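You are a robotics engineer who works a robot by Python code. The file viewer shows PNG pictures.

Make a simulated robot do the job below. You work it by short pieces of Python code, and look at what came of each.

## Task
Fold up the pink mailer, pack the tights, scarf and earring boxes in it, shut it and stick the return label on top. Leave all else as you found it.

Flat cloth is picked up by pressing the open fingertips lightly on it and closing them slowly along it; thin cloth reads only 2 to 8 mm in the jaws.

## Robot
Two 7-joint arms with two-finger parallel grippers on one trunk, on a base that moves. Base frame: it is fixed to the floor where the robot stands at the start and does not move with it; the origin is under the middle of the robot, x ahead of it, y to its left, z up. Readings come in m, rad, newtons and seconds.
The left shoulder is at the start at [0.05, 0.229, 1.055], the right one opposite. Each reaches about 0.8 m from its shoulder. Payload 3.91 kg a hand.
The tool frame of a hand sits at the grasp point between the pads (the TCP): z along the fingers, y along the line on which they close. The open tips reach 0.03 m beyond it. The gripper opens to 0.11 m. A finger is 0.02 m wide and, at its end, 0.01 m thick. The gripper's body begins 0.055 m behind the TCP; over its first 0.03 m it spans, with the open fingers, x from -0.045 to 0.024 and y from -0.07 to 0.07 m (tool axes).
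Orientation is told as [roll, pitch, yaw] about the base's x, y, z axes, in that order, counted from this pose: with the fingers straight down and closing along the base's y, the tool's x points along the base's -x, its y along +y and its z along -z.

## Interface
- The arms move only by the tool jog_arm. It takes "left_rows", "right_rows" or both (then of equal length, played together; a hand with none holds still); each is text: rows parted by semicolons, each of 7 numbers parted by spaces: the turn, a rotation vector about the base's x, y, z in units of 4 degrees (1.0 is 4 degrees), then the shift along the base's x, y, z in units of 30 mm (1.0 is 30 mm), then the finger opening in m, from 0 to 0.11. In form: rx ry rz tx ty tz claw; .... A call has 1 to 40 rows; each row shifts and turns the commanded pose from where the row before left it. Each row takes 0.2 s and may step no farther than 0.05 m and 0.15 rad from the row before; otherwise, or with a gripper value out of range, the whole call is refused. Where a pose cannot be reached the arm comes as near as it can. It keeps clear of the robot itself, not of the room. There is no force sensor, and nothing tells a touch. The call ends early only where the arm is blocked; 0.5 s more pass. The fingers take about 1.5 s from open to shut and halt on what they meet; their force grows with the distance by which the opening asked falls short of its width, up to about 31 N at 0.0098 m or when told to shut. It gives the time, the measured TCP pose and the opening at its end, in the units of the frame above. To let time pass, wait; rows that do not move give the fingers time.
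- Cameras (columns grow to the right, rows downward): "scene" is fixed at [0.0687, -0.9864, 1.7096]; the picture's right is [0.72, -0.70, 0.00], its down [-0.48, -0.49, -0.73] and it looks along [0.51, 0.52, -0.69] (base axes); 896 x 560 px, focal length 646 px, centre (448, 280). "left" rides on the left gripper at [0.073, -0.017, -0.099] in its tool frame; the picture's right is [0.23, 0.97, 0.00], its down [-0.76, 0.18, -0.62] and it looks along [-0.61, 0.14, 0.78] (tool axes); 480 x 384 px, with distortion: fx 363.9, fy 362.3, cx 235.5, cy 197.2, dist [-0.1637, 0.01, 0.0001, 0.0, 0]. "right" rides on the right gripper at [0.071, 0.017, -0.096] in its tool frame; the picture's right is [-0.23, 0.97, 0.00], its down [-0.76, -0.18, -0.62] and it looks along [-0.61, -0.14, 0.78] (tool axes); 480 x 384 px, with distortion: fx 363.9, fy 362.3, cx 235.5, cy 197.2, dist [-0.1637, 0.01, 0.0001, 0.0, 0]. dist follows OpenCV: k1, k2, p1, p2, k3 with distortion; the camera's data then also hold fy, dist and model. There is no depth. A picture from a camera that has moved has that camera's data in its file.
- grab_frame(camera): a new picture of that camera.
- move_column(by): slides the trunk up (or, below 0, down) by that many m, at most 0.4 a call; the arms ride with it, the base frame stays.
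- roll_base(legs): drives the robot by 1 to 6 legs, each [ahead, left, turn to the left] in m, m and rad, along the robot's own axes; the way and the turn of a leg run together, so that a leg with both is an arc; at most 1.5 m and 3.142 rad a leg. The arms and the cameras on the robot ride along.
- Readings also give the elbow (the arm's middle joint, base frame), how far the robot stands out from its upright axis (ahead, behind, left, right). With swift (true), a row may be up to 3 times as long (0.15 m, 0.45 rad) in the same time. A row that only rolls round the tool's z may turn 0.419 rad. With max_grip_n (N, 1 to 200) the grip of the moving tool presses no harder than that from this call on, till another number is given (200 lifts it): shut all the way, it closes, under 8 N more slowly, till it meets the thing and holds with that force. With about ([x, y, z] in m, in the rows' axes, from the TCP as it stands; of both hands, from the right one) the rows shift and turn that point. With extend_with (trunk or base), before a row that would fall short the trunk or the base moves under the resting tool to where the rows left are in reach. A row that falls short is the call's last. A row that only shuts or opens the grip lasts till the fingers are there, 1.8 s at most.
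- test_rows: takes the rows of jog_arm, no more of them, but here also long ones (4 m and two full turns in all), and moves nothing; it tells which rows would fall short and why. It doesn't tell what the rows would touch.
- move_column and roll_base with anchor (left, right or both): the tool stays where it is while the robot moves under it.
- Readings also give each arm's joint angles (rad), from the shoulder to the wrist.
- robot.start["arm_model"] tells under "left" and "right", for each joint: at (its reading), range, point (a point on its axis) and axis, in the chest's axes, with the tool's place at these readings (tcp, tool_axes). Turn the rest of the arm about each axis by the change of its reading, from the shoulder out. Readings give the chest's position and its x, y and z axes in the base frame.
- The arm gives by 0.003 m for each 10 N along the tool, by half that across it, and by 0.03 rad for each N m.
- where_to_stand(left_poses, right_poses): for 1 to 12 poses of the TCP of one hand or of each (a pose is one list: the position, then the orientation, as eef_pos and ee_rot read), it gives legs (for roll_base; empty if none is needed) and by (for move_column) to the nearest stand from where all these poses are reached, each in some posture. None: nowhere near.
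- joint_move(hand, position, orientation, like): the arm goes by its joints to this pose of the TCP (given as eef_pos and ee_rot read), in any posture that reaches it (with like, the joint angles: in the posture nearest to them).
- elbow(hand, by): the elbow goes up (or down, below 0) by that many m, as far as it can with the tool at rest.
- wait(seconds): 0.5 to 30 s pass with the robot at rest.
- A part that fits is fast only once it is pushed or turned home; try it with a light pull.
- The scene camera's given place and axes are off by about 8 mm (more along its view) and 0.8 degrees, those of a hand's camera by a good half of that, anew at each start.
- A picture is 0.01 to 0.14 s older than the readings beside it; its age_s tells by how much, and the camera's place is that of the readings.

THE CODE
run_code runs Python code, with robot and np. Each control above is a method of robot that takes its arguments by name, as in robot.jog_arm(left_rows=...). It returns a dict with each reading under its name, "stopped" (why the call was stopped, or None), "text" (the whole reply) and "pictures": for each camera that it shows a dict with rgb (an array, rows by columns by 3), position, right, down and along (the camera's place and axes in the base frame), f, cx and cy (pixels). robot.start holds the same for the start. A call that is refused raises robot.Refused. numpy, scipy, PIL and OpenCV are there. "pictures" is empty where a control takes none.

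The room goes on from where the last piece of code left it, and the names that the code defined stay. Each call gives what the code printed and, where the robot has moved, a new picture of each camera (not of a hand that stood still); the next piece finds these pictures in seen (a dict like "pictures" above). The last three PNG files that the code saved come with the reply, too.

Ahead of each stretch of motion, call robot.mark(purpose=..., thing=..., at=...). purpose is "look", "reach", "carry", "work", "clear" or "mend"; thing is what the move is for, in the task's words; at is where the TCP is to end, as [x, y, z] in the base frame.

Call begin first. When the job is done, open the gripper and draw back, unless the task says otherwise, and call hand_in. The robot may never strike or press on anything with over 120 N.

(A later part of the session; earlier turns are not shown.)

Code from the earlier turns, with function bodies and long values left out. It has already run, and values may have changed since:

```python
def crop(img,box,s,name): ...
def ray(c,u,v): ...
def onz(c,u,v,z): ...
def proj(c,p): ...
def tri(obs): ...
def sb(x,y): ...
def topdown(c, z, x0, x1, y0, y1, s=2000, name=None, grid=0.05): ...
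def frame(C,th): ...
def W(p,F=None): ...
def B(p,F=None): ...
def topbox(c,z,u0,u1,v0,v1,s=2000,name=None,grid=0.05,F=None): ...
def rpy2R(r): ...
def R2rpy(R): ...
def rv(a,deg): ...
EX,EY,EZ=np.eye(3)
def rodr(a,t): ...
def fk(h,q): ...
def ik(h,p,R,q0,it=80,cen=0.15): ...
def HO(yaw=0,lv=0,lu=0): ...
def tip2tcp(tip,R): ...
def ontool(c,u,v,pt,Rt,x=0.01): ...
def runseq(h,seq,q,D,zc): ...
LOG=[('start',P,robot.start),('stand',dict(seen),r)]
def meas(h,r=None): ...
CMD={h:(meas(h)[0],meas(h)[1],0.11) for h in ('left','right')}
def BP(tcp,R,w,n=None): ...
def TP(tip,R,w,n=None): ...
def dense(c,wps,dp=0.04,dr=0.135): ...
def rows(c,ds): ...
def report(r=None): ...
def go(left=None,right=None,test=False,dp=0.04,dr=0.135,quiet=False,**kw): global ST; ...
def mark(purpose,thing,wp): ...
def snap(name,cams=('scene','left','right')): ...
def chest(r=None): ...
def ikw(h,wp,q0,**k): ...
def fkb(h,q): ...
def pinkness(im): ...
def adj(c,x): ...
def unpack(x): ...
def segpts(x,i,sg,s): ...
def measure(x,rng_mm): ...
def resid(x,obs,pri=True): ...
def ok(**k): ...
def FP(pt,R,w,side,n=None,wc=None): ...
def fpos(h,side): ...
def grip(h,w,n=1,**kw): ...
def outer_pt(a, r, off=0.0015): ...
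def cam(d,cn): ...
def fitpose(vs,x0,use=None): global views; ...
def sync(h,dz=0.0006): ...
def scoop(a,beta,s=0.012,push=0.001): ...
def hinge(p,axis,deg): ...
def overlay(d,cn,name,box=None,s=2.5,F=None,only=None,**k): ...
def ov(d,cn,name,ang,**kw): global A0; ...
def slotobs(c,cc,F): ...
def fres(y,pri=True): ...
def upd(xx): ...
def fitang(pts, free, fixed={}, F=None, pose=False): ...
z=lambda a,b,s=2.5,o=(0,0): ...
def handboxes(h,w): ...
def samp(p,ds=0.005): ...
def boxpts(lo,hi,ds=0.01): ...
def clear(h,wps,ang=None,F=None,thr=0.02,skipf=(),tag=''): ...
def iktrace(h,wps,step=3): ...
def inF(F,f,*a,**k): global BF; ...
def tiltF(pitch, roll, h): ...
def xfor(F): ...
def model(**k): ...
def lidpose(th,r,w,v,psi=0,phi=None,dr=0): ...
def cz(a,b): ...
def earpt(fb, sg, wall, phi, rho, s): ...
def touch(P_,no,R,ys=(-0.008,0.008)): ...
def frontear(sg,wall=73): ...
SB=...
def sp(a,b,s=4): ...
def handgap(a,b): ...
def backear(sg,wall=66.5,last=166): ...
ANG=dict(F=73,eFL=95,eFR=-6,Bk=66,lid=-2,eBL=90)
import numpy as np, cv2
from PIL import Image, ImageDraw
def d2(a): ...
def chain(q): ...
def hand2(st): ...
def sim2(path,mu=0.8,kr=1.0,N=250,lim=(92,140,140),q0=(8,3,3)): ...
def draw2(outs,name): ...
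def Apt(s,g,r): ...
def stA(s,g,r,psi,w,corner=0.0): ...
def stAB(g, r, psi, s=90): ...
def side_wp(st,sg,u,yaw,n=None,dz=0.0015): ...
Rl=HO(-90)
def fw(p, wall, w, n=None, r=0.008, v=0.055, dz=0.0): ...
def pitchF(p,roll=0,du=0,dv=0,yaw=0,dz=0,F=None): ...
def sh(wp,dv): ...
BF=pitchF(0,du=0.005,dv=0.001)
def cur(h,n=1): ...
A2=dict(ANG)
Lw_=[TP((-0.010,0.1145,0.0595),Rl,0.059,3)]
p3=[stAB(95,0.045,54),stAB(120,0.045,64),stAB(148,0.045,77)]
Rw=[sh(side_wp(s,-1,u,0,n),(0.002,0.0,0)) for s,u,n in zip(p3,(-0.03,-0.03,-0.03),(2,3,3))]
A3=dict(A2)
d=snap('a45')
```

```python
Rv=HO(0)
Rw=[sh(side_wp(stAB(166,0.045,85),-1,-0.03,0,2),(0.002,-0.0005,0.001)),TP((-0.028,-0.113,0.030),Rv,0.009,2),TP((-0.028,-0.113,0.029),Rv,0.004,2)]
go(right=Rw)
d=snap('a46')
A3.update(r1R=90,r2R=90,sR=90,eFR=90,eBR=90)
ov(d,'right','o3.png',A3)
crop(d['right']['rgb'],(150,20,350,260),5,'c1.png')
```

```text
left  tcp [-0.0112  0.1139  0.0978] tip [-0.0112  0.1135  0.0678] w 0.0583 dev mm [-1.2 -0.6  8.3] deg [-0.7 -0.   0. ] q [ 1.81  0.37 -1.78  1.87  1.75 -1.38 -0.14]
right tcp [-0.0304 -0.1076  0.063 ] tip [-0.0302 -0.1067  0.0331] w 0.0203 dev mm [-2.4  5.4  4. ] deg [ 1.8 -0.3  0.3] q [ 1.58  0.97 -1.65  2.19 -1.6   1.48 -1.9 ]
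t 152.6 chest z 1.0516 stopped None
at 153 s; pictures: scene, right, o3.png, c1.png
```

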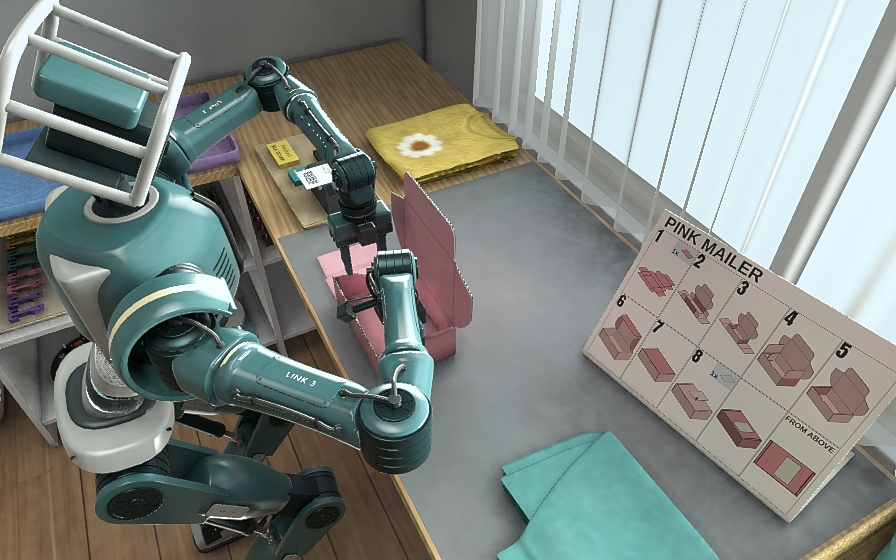

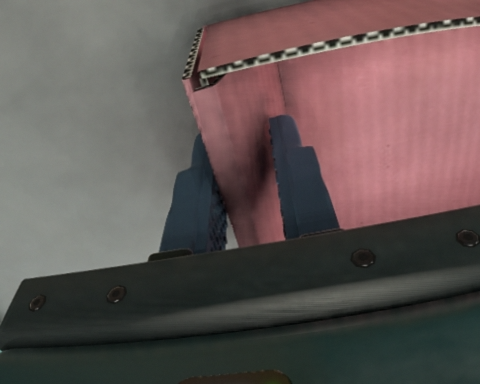

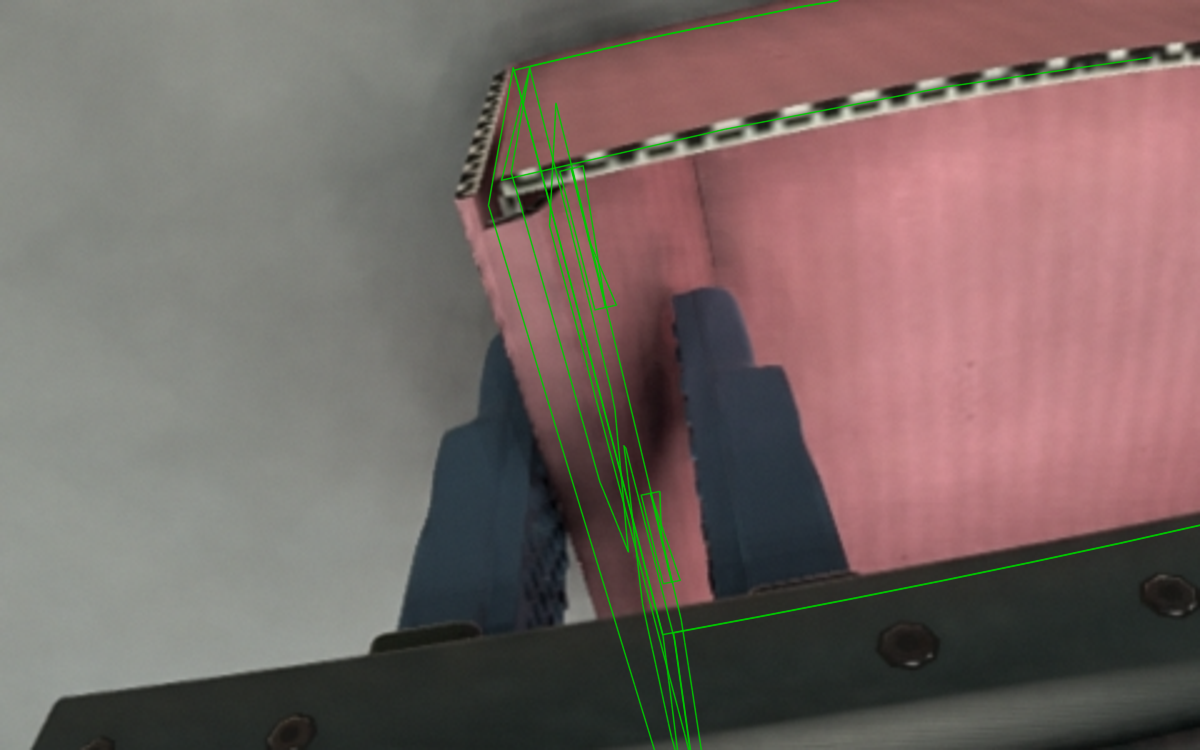

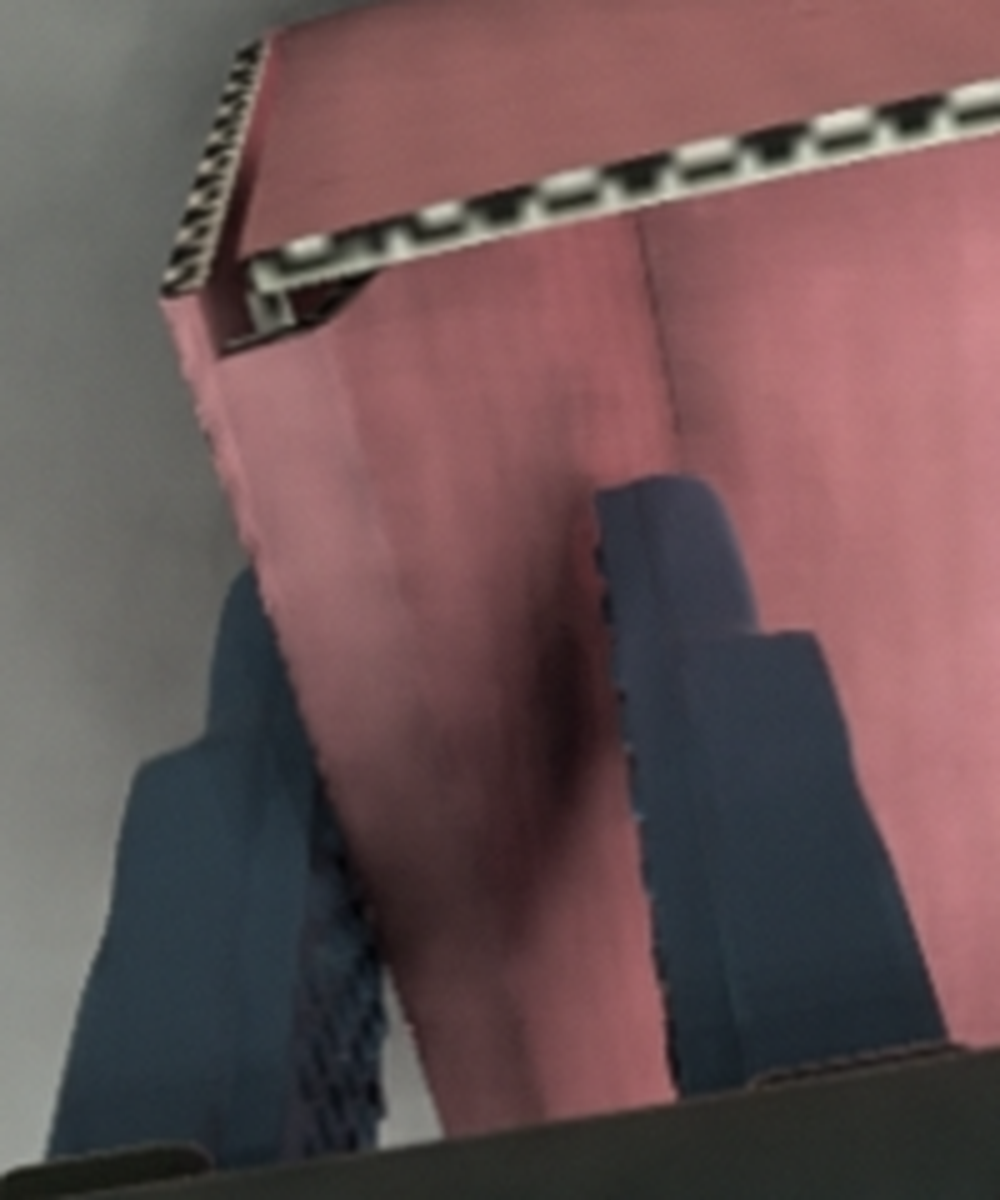

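```python
def onplane(c,px,axis,val):
    r=ray(c,*px); r=r[1] if isinstance(r,tuple) else r
    o=B(c['position']); dv=BF[1].T@np.array(r); t=(val-o[axis])/dv[axis]; return o+t*dv
for nm in ('a45','a46'):
    pass
print(type(LOG[-1]), LOG[-1].keys() if isinstance(LOG[-1],dict) else None)
c=cam(d,'right')
c5=lambda a,b:(150+a/5,20+b/5)
for nm,px,ax,val in (('outer bottom',z(505,72),0,-0.0755),('outer top out',c5(163,298),0,-0.0755),('outer top in',c5(200,292),0,-0.0755),('strip start',c5(222,356),0,-0.0715),('strip end',c5(325,325),0,-0.0715),('inner edge',c5(385,272),0,-0.0712),
   ('bottom1',c5(638,218),2,0.0012),('bottom2',c5(682,445),2,0.0012),('bottom1',c5(638,218),2,0.005),('bottom2',c5(682,445),2,0.005),('front wall top',c5(248,262),2,0.0705),('front wall top in',c5(255,292),2,0.0705)):
    print(nm,np.round(onplane(c,px,ax,val),4))
print(B(c['position']), fpos('right',1),fpos('right',-1))
im=d['right']['rgb'].astype(float); g=im[40:150,175:310]; g=(g-g.min())/(np.percentile(g,97)-g.min())*255
Image.fromarray(np.clip(g,0,255).astype(np.uint8)).resize((135*9,110*9),Image.BICUBIC).save('c1.png')
```

```text
<class 'tuple'> None
outer bottom [-0.0755 -0.117   0.0019]
outer top out [-0.0755 -0.1195  0.0675]
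outer top in [-0.0755 -0.1172  0.0681]
strip start [-0.0715 -0.1171  0.0683]
strip end [-0.0715 -0.1108  0.0672]
inner edge [-0.0712 -0.1072  0.0595]
bottom1 [-0.0514 -0.0868  0.0012]
bottom2 [-0.0273 -0.0862  0.0012]
bottom1 [-0.0527 -0.0871  0.005 ]
bottom2 [-0.0291 -0.0865  0.005 ]
front wall top [-0.0773 -0.1137  0.0705]
front wall top in [-0.0755 -0.1138  0.0705]
[-0.1084 -0.0998  0.1703] [-0.0303 -0.0965  0.0334] [-0.0302 -0.1168  0.0327]
at 153 s; pictures: c1.png
```

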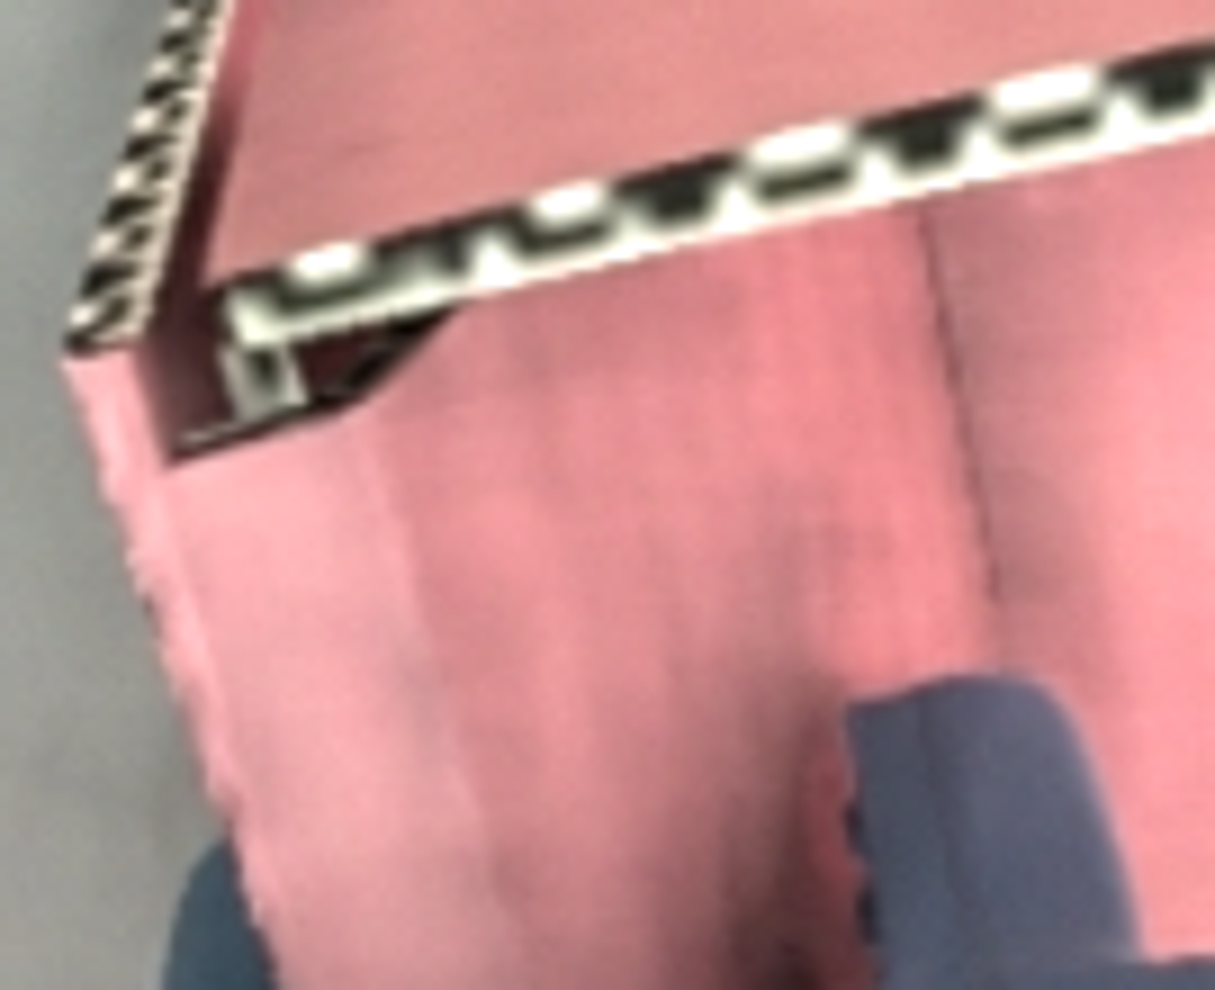

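```python
R1=[TP((-0.028,-0.106,0.034),HO(0,3),0.030,1),TP((-0.028,-0.106,0.020),HO(0,10),0.040,2)]
R2=[TP((-0.028,-0.1085,0.0195),HO(0,8),0.022,2),TP((-0.028,-0.1105,0.0195),HO(0,4),0.006,2),TP((-0.028,-0.112,0.020),HO(0,0),0.0,2)]
ok(right=R1+R2)
mark("mend","pink mailer: press the right inner wall out against the ears",R2[-1])
go(right=R1+R2)
d=snap('a47')
ov(d,'right','o3.png',A3)
crop(d['right']['rgb'],(150,20,350,260),5,'c1.png')
```

```text
9 rows: every row is in reach
left  tcp [-0.0105  0.1134  0.0956] tip [-0.0104  0.1131  0.0656] w 0.0580 dev mm [-0.5 -1.1  6.1] deg [-0.6 -0.1 -0.1] q [ 1.81  0.37 -1.79  1.87  1.75 -1.38 -0.14]
right tcp [-0.0285 -0.1111  0.0521] tip [-0.0284 -0.1112  0.0221] w 0.0084 dev mm [-0.5  0.9  2.1] deg [-0.2 -0.3  0.4] q [ 1.56  0.95 -1.66  2.18 -1.64  1.49 -1.89]
t 154.7 chest z 1.0515 stopped None
at 155 s; pictures: scene, right, o3.png, c1.png
```

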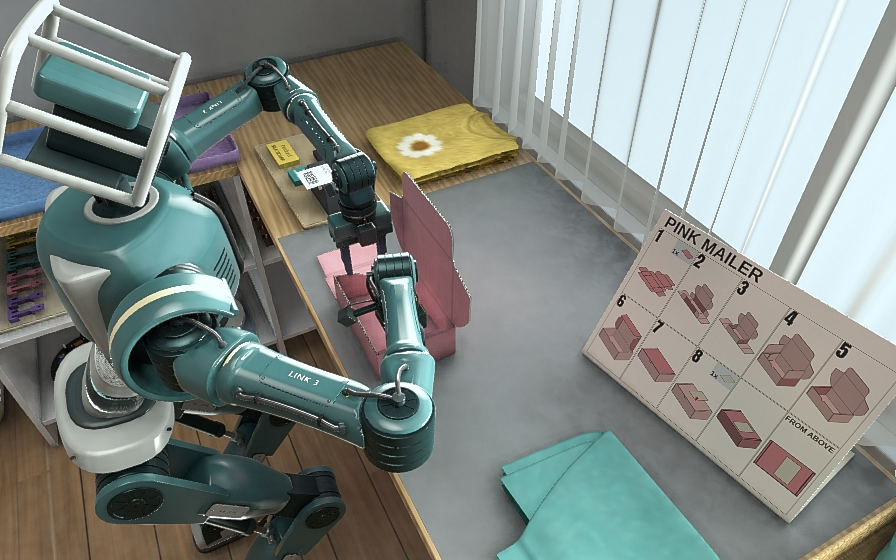

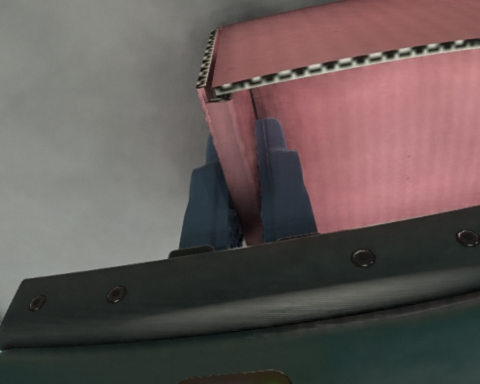

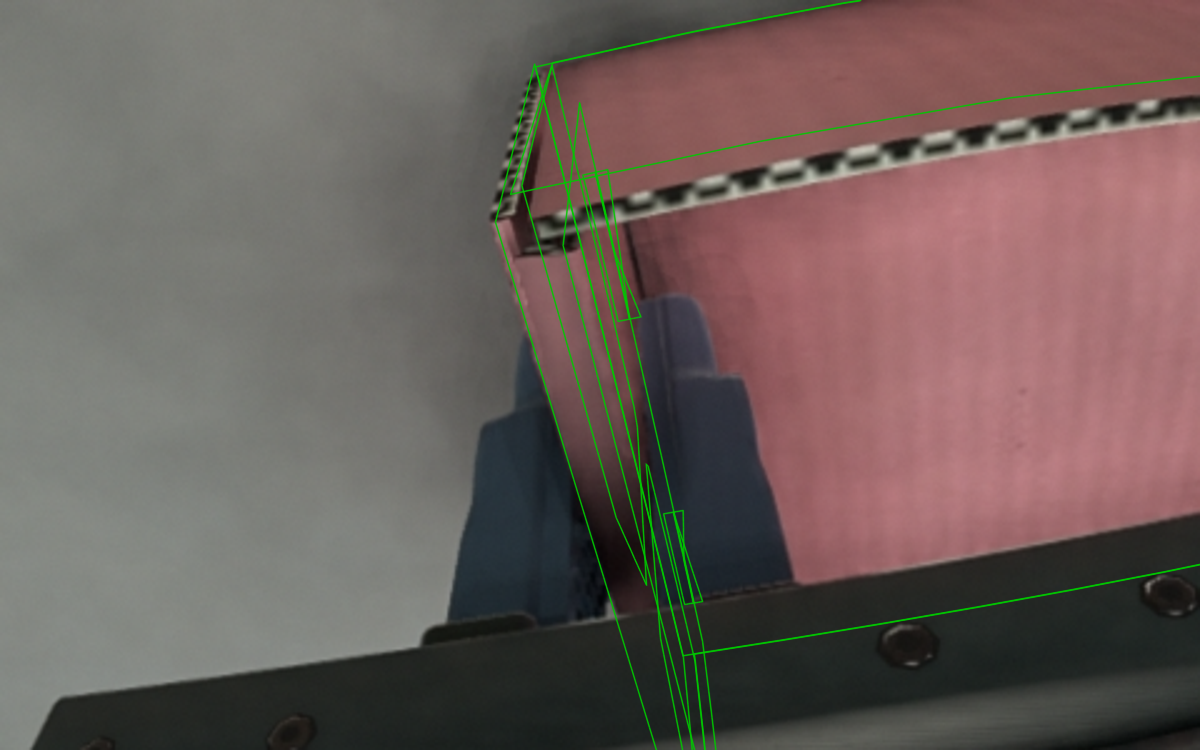

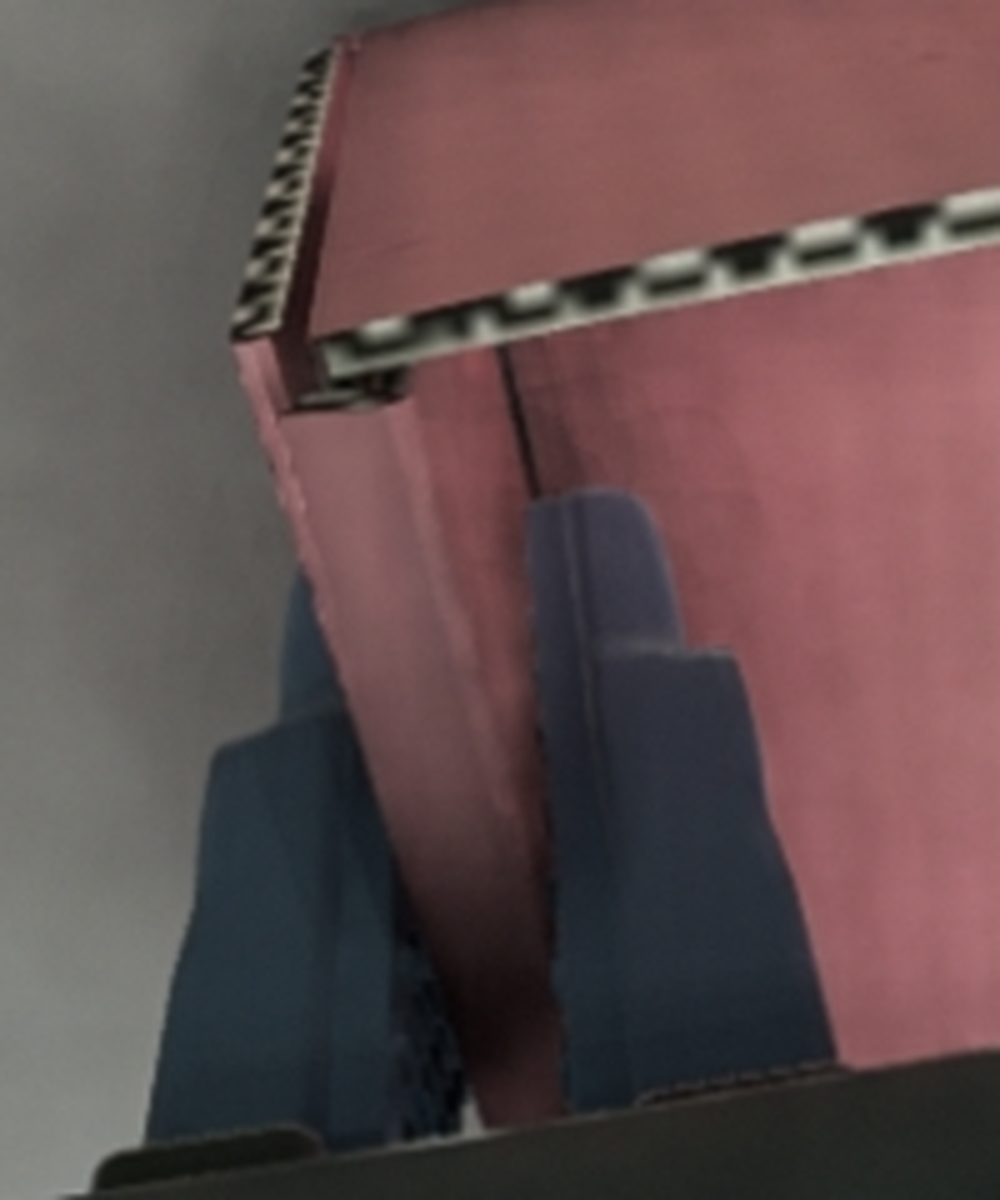

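```python
R3=[TP((-0.028,-0.112,0.017),HO(0,0),0.0035,1),TP((-0.028,-0.112,0.008),HO(0,0),0.0035,3)]
mark("work","pink mailer: press the right tabs home",R3[-1])
go(right=R3)
d=snap('a48')
crop(d['right']['rgb'],(150,20,350,260),5,'c1.png')
```

```text
left  tcp [-0.0106  0.1135  0.0956] tip [-0.0106  0.1132  0.0656] w 0.0580 dev mm [-0.6 -1.   6.1] deg [-0.6 -0.1 -0.1] q [ 1.81  0.37 -1.79  1.87  1.75 -1.38 -0.14]
right tcp [-0.0301 -0.1108  0.0452] tip [-0.0298 -0.1109  0.0152] w 0.0096 dev mm [-2.1  1.2  7.2] deg [-0.2 -0.6  0.3] q [ 1.54  0.95 -1.67  2.18 -1.66  1.48 -1.89]
t 155.9 chest z 1.0523 stopped None
at 156 s; pictures: scene, right, c1.png
```

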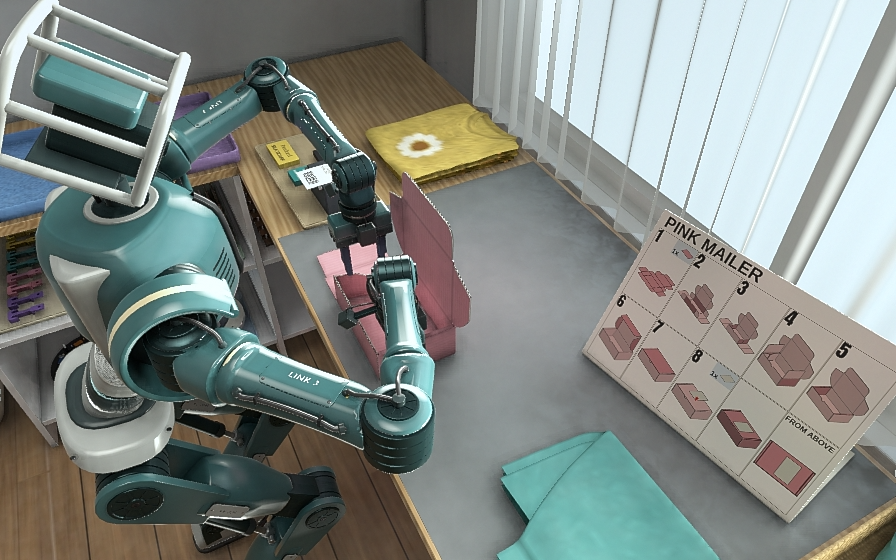

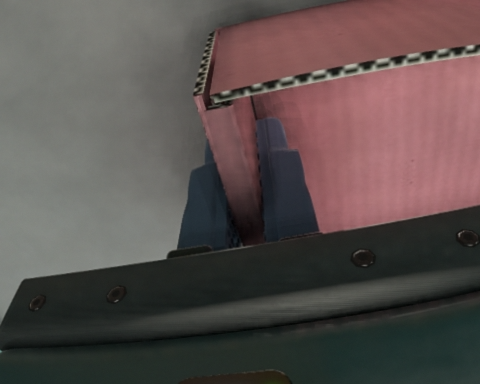

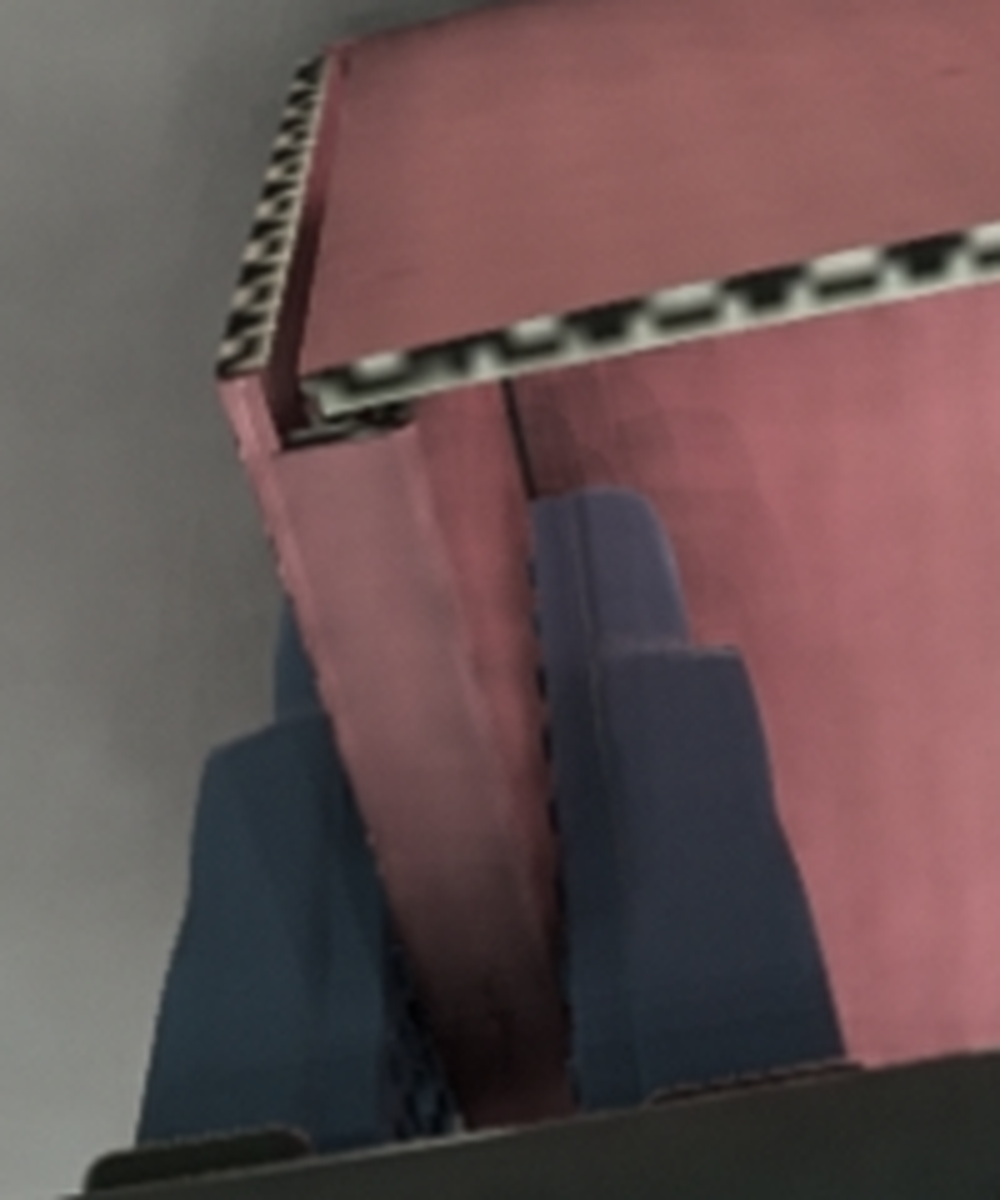

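```python
ANG.update(F=90,Bk=90,lid=1,sR=90,r1R=90,r2R=90,eFR=90,eBR=90,eFL=99,eBL=85)
Lw_=[TP((-0.012,0.115,0.078),Rl,0.058,1),TP((-0.025,0.135,0.115),HO(-82,5),0.04,1),TP((-0.04,0.20,0.145),HO(-45,28),0.0,5)]
Rw=[TP((-0.028,-0.112,0.0165),HO(0,0),0.0035,1),TP((-0.028,-0.112,0.0175),HO(0,0),0.026,3)]
clear('left',Lw_,ANG,thr=0.03); iktrace('left',Lw_,step=3)
ok(left=Lw_,right=Rw)
mark("work","pink mailer: check that the right tabs hold",Rw[-1])
go(left=Lw_,right=Rw,dr=0.148)
d=snap('a49')
crop(d['right']['rgb'],(150,20,350,260),5,'c1.png')
ov(d,'scene','o1.png',ANG,box=SB,s=4)
```

```text
left 9 rows; tip-1-eFL 0.011@0, tip+1-eBL 0.013@0, body-lid 0.014@0, body-tuck 0.014@0, body-wL 0.015@0, tip-1-F 0.027@0
0 err 0.000 marg 0.59 [ 1.82  0.38 -1.76  1.87  1.77 -1.42 -0.14] elbow [-0.07  0.41  0.34]
3 err 0.000 marg 0.50 [ 1.83  0.6  -1.64  2.01  1.85 -1.41  0.04] elbow [-0.1   0.47  0.34]
6 err 0.000 marg 0.41 [ 1.75  0.85 -1.54  2.1   1.91 -1.33  0.21] elbow [-0.15  0.53  0.31]
8 err 0.000 marg 0.36 [ 1.7   1.02 -1.47  2.16  1.96 -1.27  0.32] elbow [-0.19  0.56  0.3 ]
9 rows: every row is in reach
left  tcp [-0.0419  0.2153  0.1716] tip [-0.0419  0.2012  0.1451] w 0.0000 dev mm [-1.9  1.2  0.2] deg [ 0.  -0.1  0.1] q [ 1.84  1.03 -1.65  2.17  1.99 -1.18  0.29]
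right tcp [-0.0297 -0.1117  0.0455] tip [-0.0296 -0.1117  0.0155] w 0.0264 dev mm [-1.7  0.3 -2. ] deg [ 0.  -0.1  0.3] q [ 1.53  0.95 -1.67  2.18 -1.66  1.47 -1.89]
t 158.1 chest z 1.0568 stopped None
at 158 s; pictures: scene, right, left, c1.png, o1.png
```

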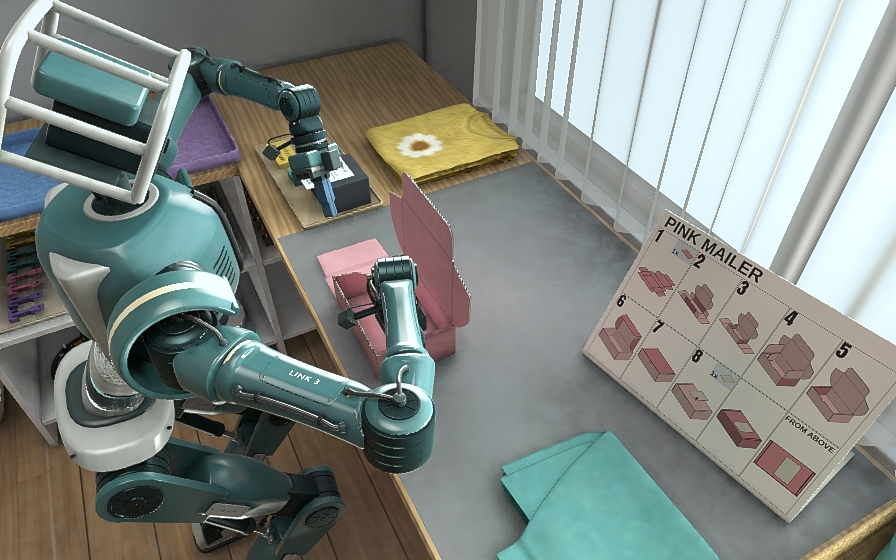

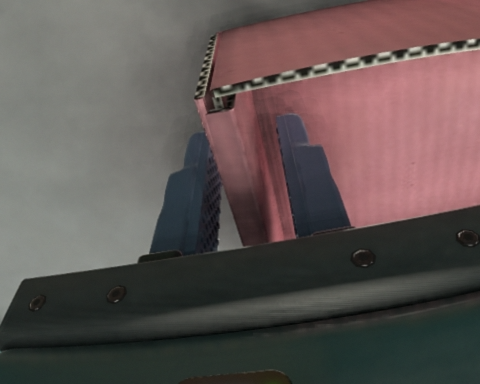

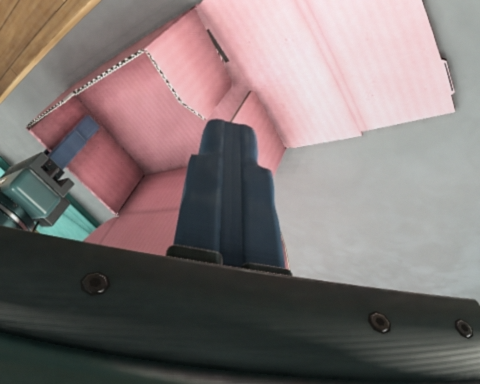

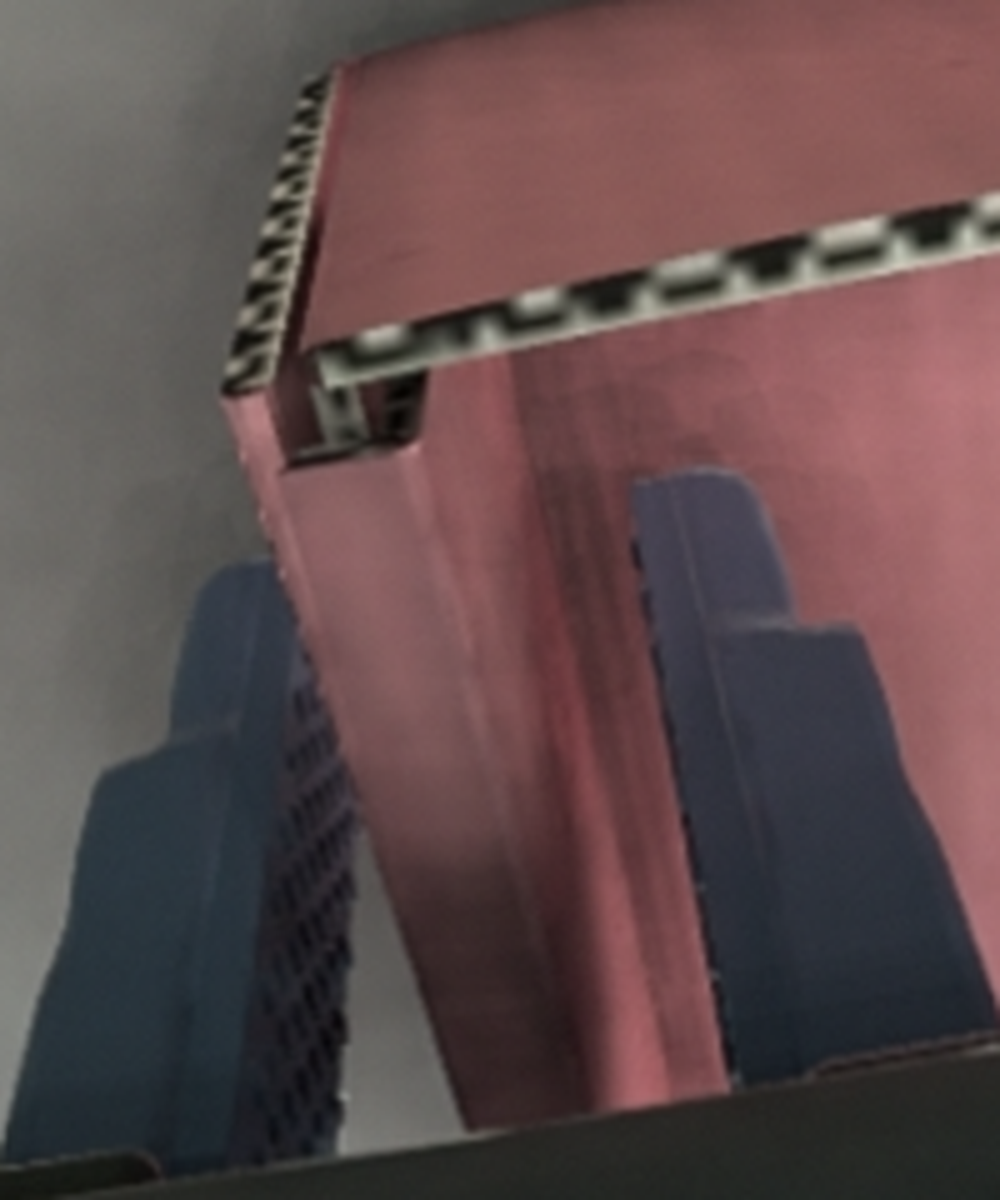

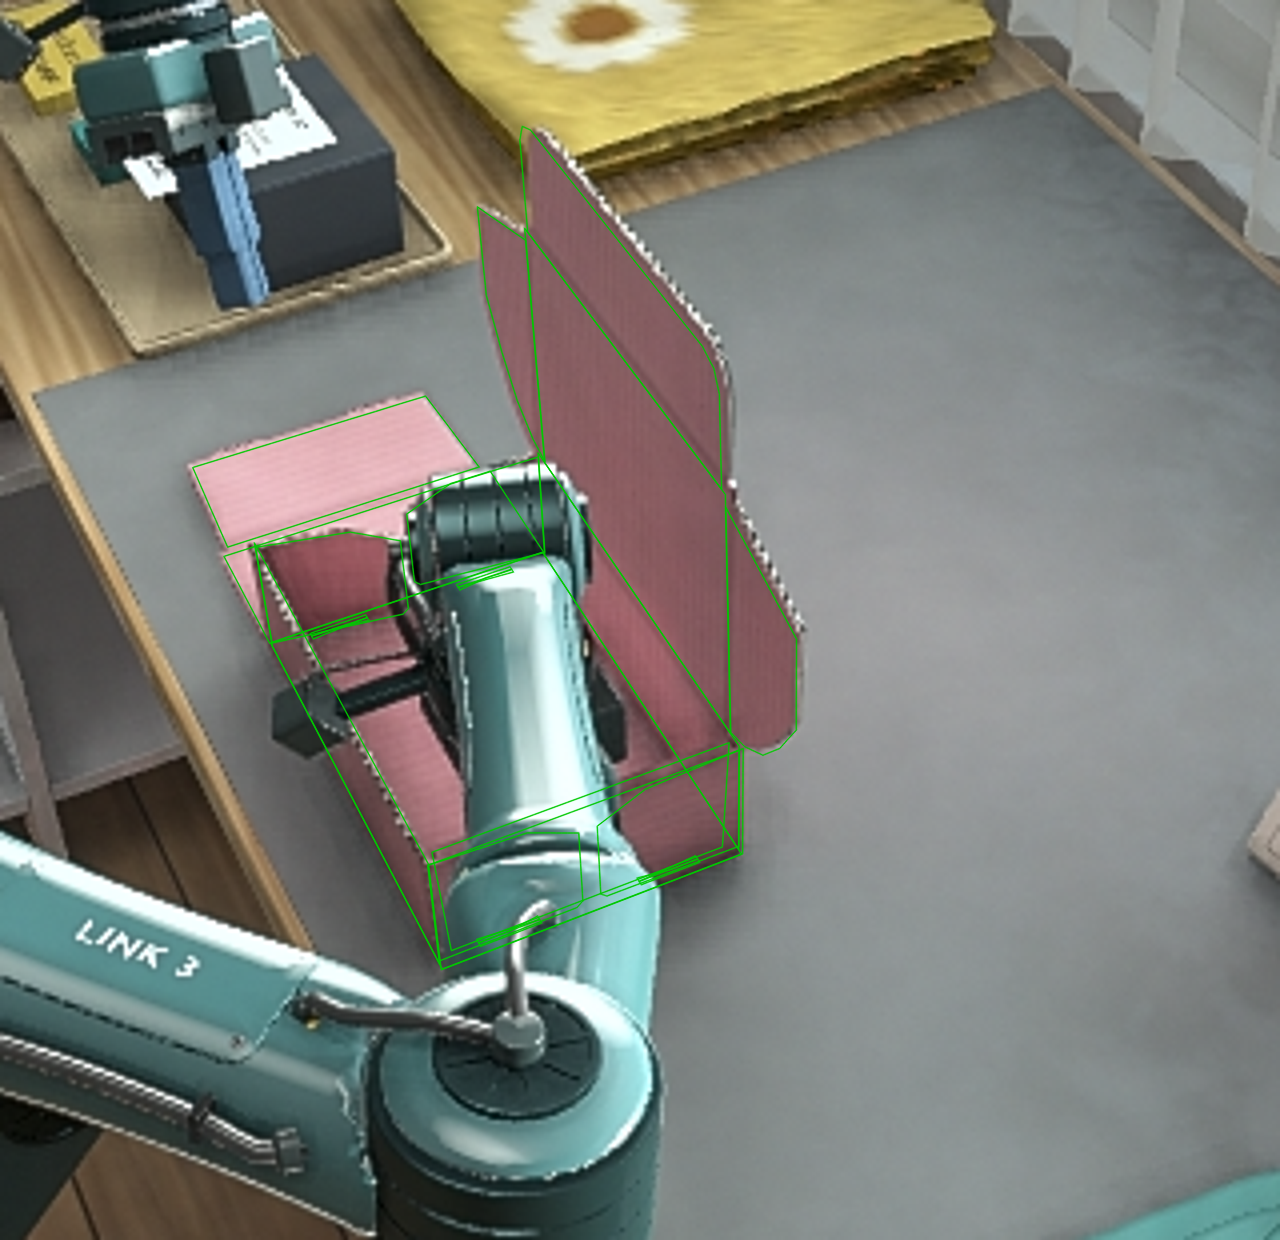

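```python
def enh(im,box,s,name,lo=1,hi=99):
    g=im[box[1]:box[3],box[0]:box[2]].astype(float); a,b=np.percentile(g,lo),np.percentile(g,hi)
    Image.fromarray(np.clip((g-a)/(b-a)*255,0,255).astype(np.uint8)).resize((int(g.shape[1]*s),int(g.shape[0]*s)),Image.BICUBIC).save(name)
enh(d['left']['rgb'],(20,70,190,240),7,'c1.png')
ov(d,'left','o2.png',ANG)
ov(d,'right','o3.png',ANG)
```

```text
at 158 s; pictures: c1.png, o2.png, o3.png
```

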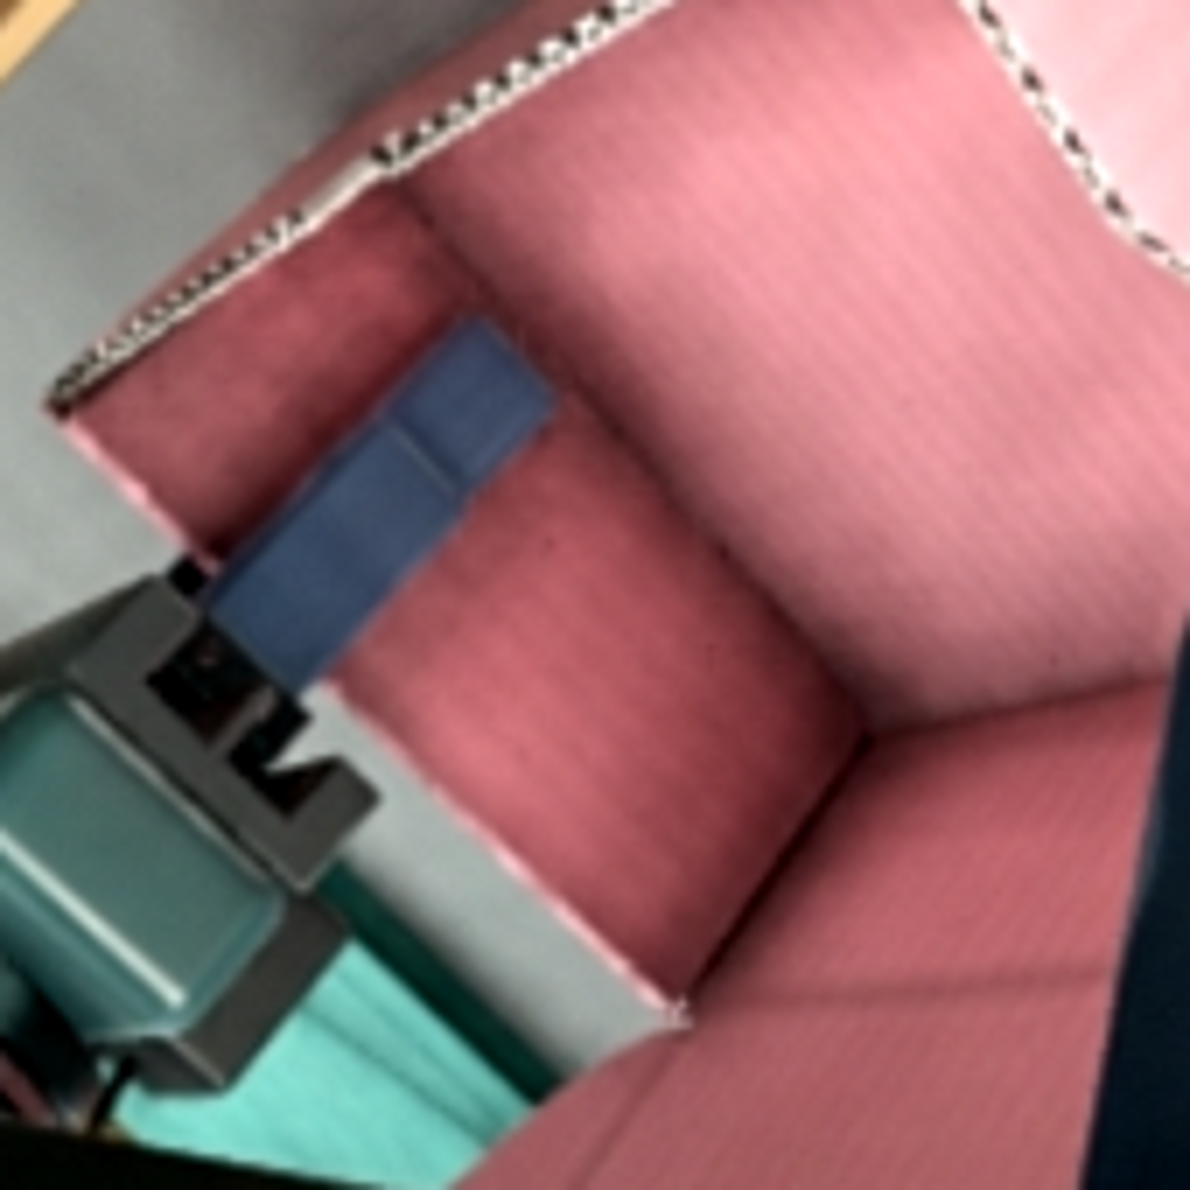

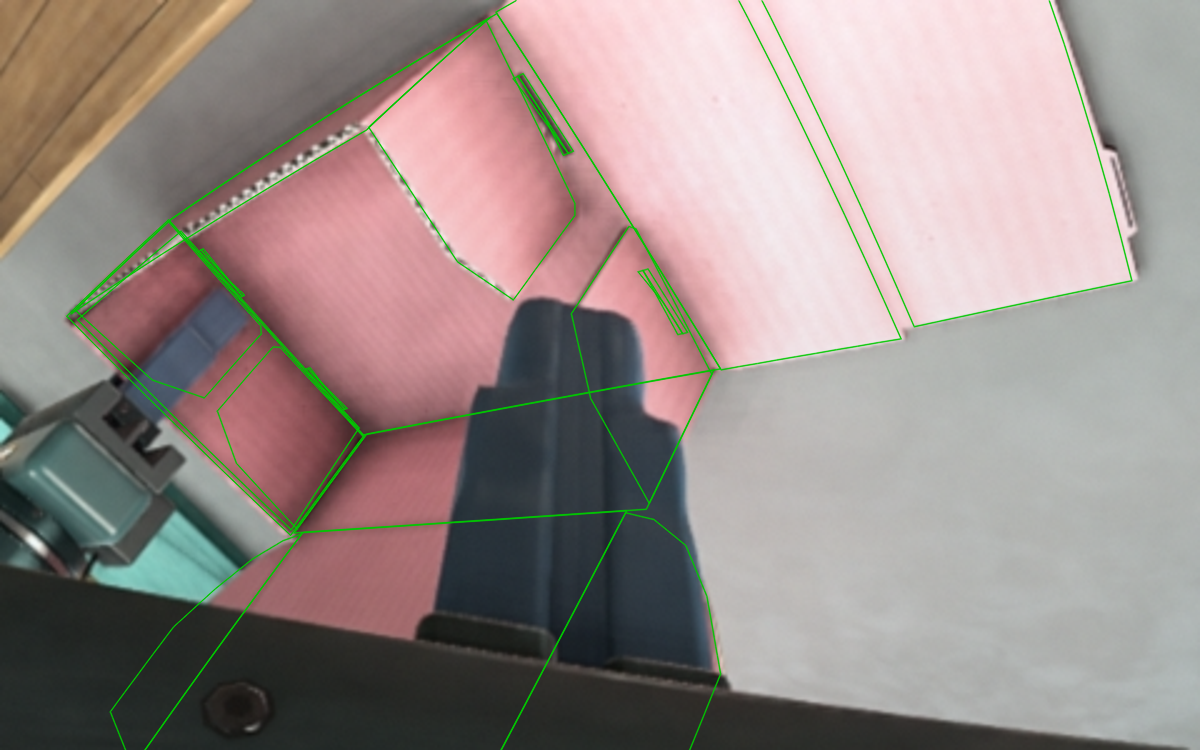

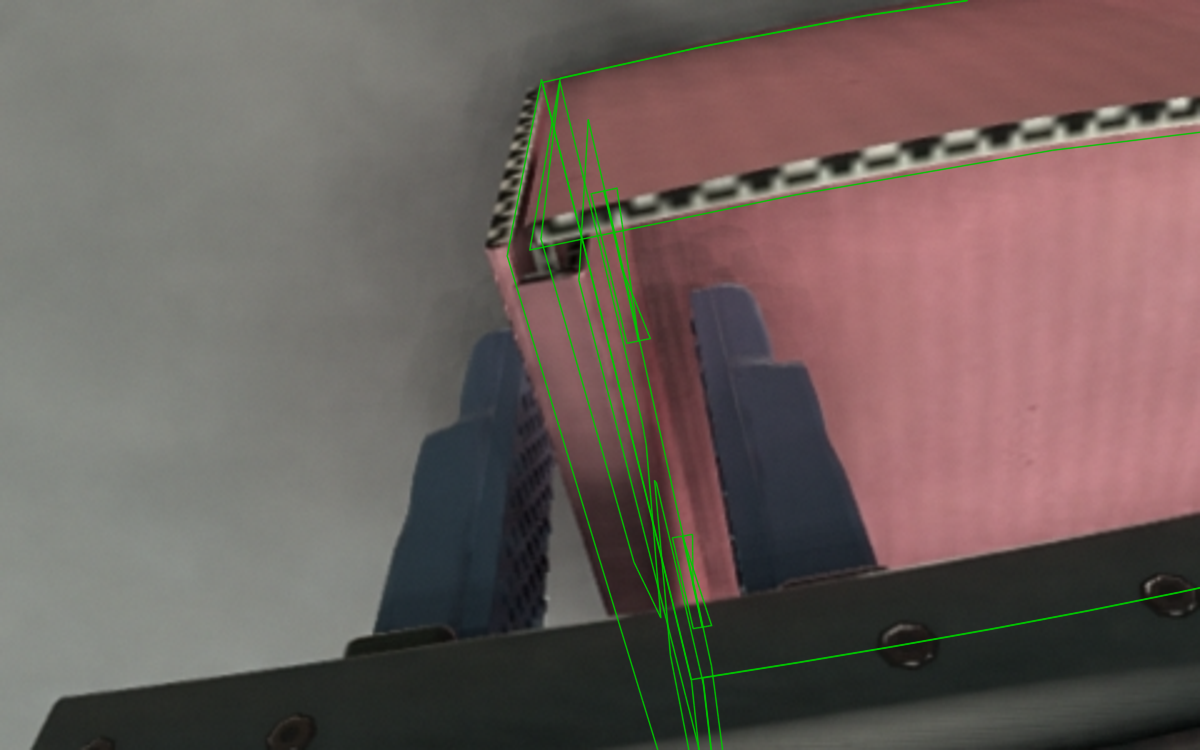

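```python
def rollF(roll,dv,dz=0.0,F=None):
    F=F or BF; R=rv(EX,roll); h=np.array([0,-0.1168,-0.0015]); o=h+np.array([0,dv,dz])-R@h
    return (F[0]+F[1]@o,F[1]@R)
BF_old=BF; DV=-0.045
def Rhold(roll,dv,dz,n,w=0.0): return inF(rollF(roll,dv,dz,BF_old),TP,(-0.028,-0.112,0.0175),HO(0),w,n)
Rw=[Rhold(0,0,0,2),Rhold(3,-0.015,0.002,1),Rhold(9,-0.035,0.002,1),Rhold(15,DV,0.001,1),Rhold(18,DV,0.0,1)]
BF2=rollF(0,DV)
Lw_=[inF(BF2,TP,(-0.035,0.285,0.135),HO(-14,44),0,4),inF(BF2,TP,(-0.032,0.283,0.10),HO(-4,48),0,2),inF(BF2,TP,(-0.03,0.258,0.072),HO(0,48),0,1),inF(BF2,TP,(-0.03,0.218,0.060),HO(0,48),0,2)]
Ft=rollF(18,DV)
clear('left',Lw_,ANG,F=Ft,thr=0.03); iktrace('left',Lw_,step=3); iktrace('right',Rw,step=3)
print(len(dense(CMD['left'],Lw_,0.04,0.148)),len(dense(CMD['right'],Rw,0.04,0.148)))
ok(left=Lw_,right=Rw)
for k,(a,b) in enumerate(zip(dense(CMD['left'],Lw_,0.04,0.148),dense(CMD['right'],Rw,0.04,0.148)+[None]*9)):
    print(k,np.round(B(a[0]+0.03*a[1][:,2],BF2),3))
```

```text
left 10 rows; fin-1-iL 0.011@9, fin+1-iL 0.025@9, tip+1-iL 0.026@0, tip-1-iL 0.027@0, body-iL 0.027@9
0 err 0.000 marg 0.36 [ 1.78  1.08 -1.61  2.15  2.02 -1.17  0.32] elbow [-0.2   0.57  0.31]
3 err 0.000 marg 0.38 [ 1.6   1.23 -1.51  2.13  2.12 -1.12  0.42] elbow [-0.24  0.59  0.28]
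6 err 0.000 marg 0.42 [ 1.39  1.29 -1.46  2.1   2.17 -0.99  0.49] elbow [-0.26  0.6   0.26]
9 err 0.000 marg 0.40 [ 1.26  1.1  -1.45  2.12  1.95 -0.85  0.75] elbow [-0.21  0.58  0.23]
0 err 0.000 marg 0.34 [ 1.54  0.95 -1.67  2.17 -1.66  1.47 -1.89] elbow [-0.14 -0.39  0.27]
3 err 0.000 marg 0.34 [ 1.5   1.18 -1.63  2.17 -1.58  1.35 -2.13] elbow [-0.2  -0.43  0.26]
5 err 0.000 marg 0.37 [ 1.41  1.31 -1.57  2.14 -1.47  1.23 -2.32] elbow [-0.24 -0.44  0.26]
10 6
10 rows: every row is in reach
0 [-0.039  0.253  0.143]
1 [-0.039  0.261  0.141]
2 [-0.038  0.269  0.139]
3 [-0.036  0.277  0.137]
4 [-0.035  0.285  0.135]
5 [-0.034  0.284  0.117]
6 [-0.032  0.283  0.1  ]
7 [-0.03   0.258  0.072]
8 [-0.03   0.238  0.066]
9 [-0.03   0.218  0.06 ]
at 158 s; pictures: scene
```

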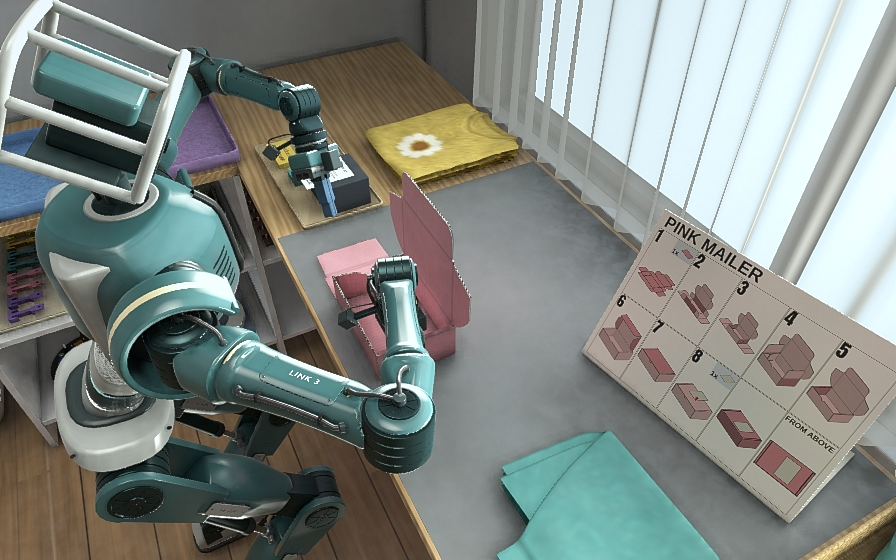

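```python
mark("work","pink mailer: tip it to get under the left side panel",Rw[-1])
go(left=Lw_[:2],right=Rw,dr=0.148)
d=snap('a50')
ov(d,'scene','o1.png',ANG,box=SB,s=4,F=Ft)
ov(d,'left','o2.png',ANG,F=Ft)
```

```text
left  tcp [-0.0331  0.2606  0.1168] tip [-0.0332  0.2382  0.0969] w 0.0000 dev mm [-1.1  0.3 -3.2] deg [-0.2  0.3  0.1] q [ 1.59  1.29 -1.7   2.1   2.23 -0.94  0.45]
right tcp [-0.0302 -0.1719  0.0462] tip [-0.0301 -0.1627  0.0177] w 0.0091 dev mm [-2.2  0.5 -0.3] deg [-0.1 -0.2  0.1] q [ 1.45  1.31 -1.61  2.15 -1.47  1.22 -2.32]
t 160.0 chest z 1.0567 stopped None
at 160 s; pictures: scene, right, left, o1.png, o2.png
```

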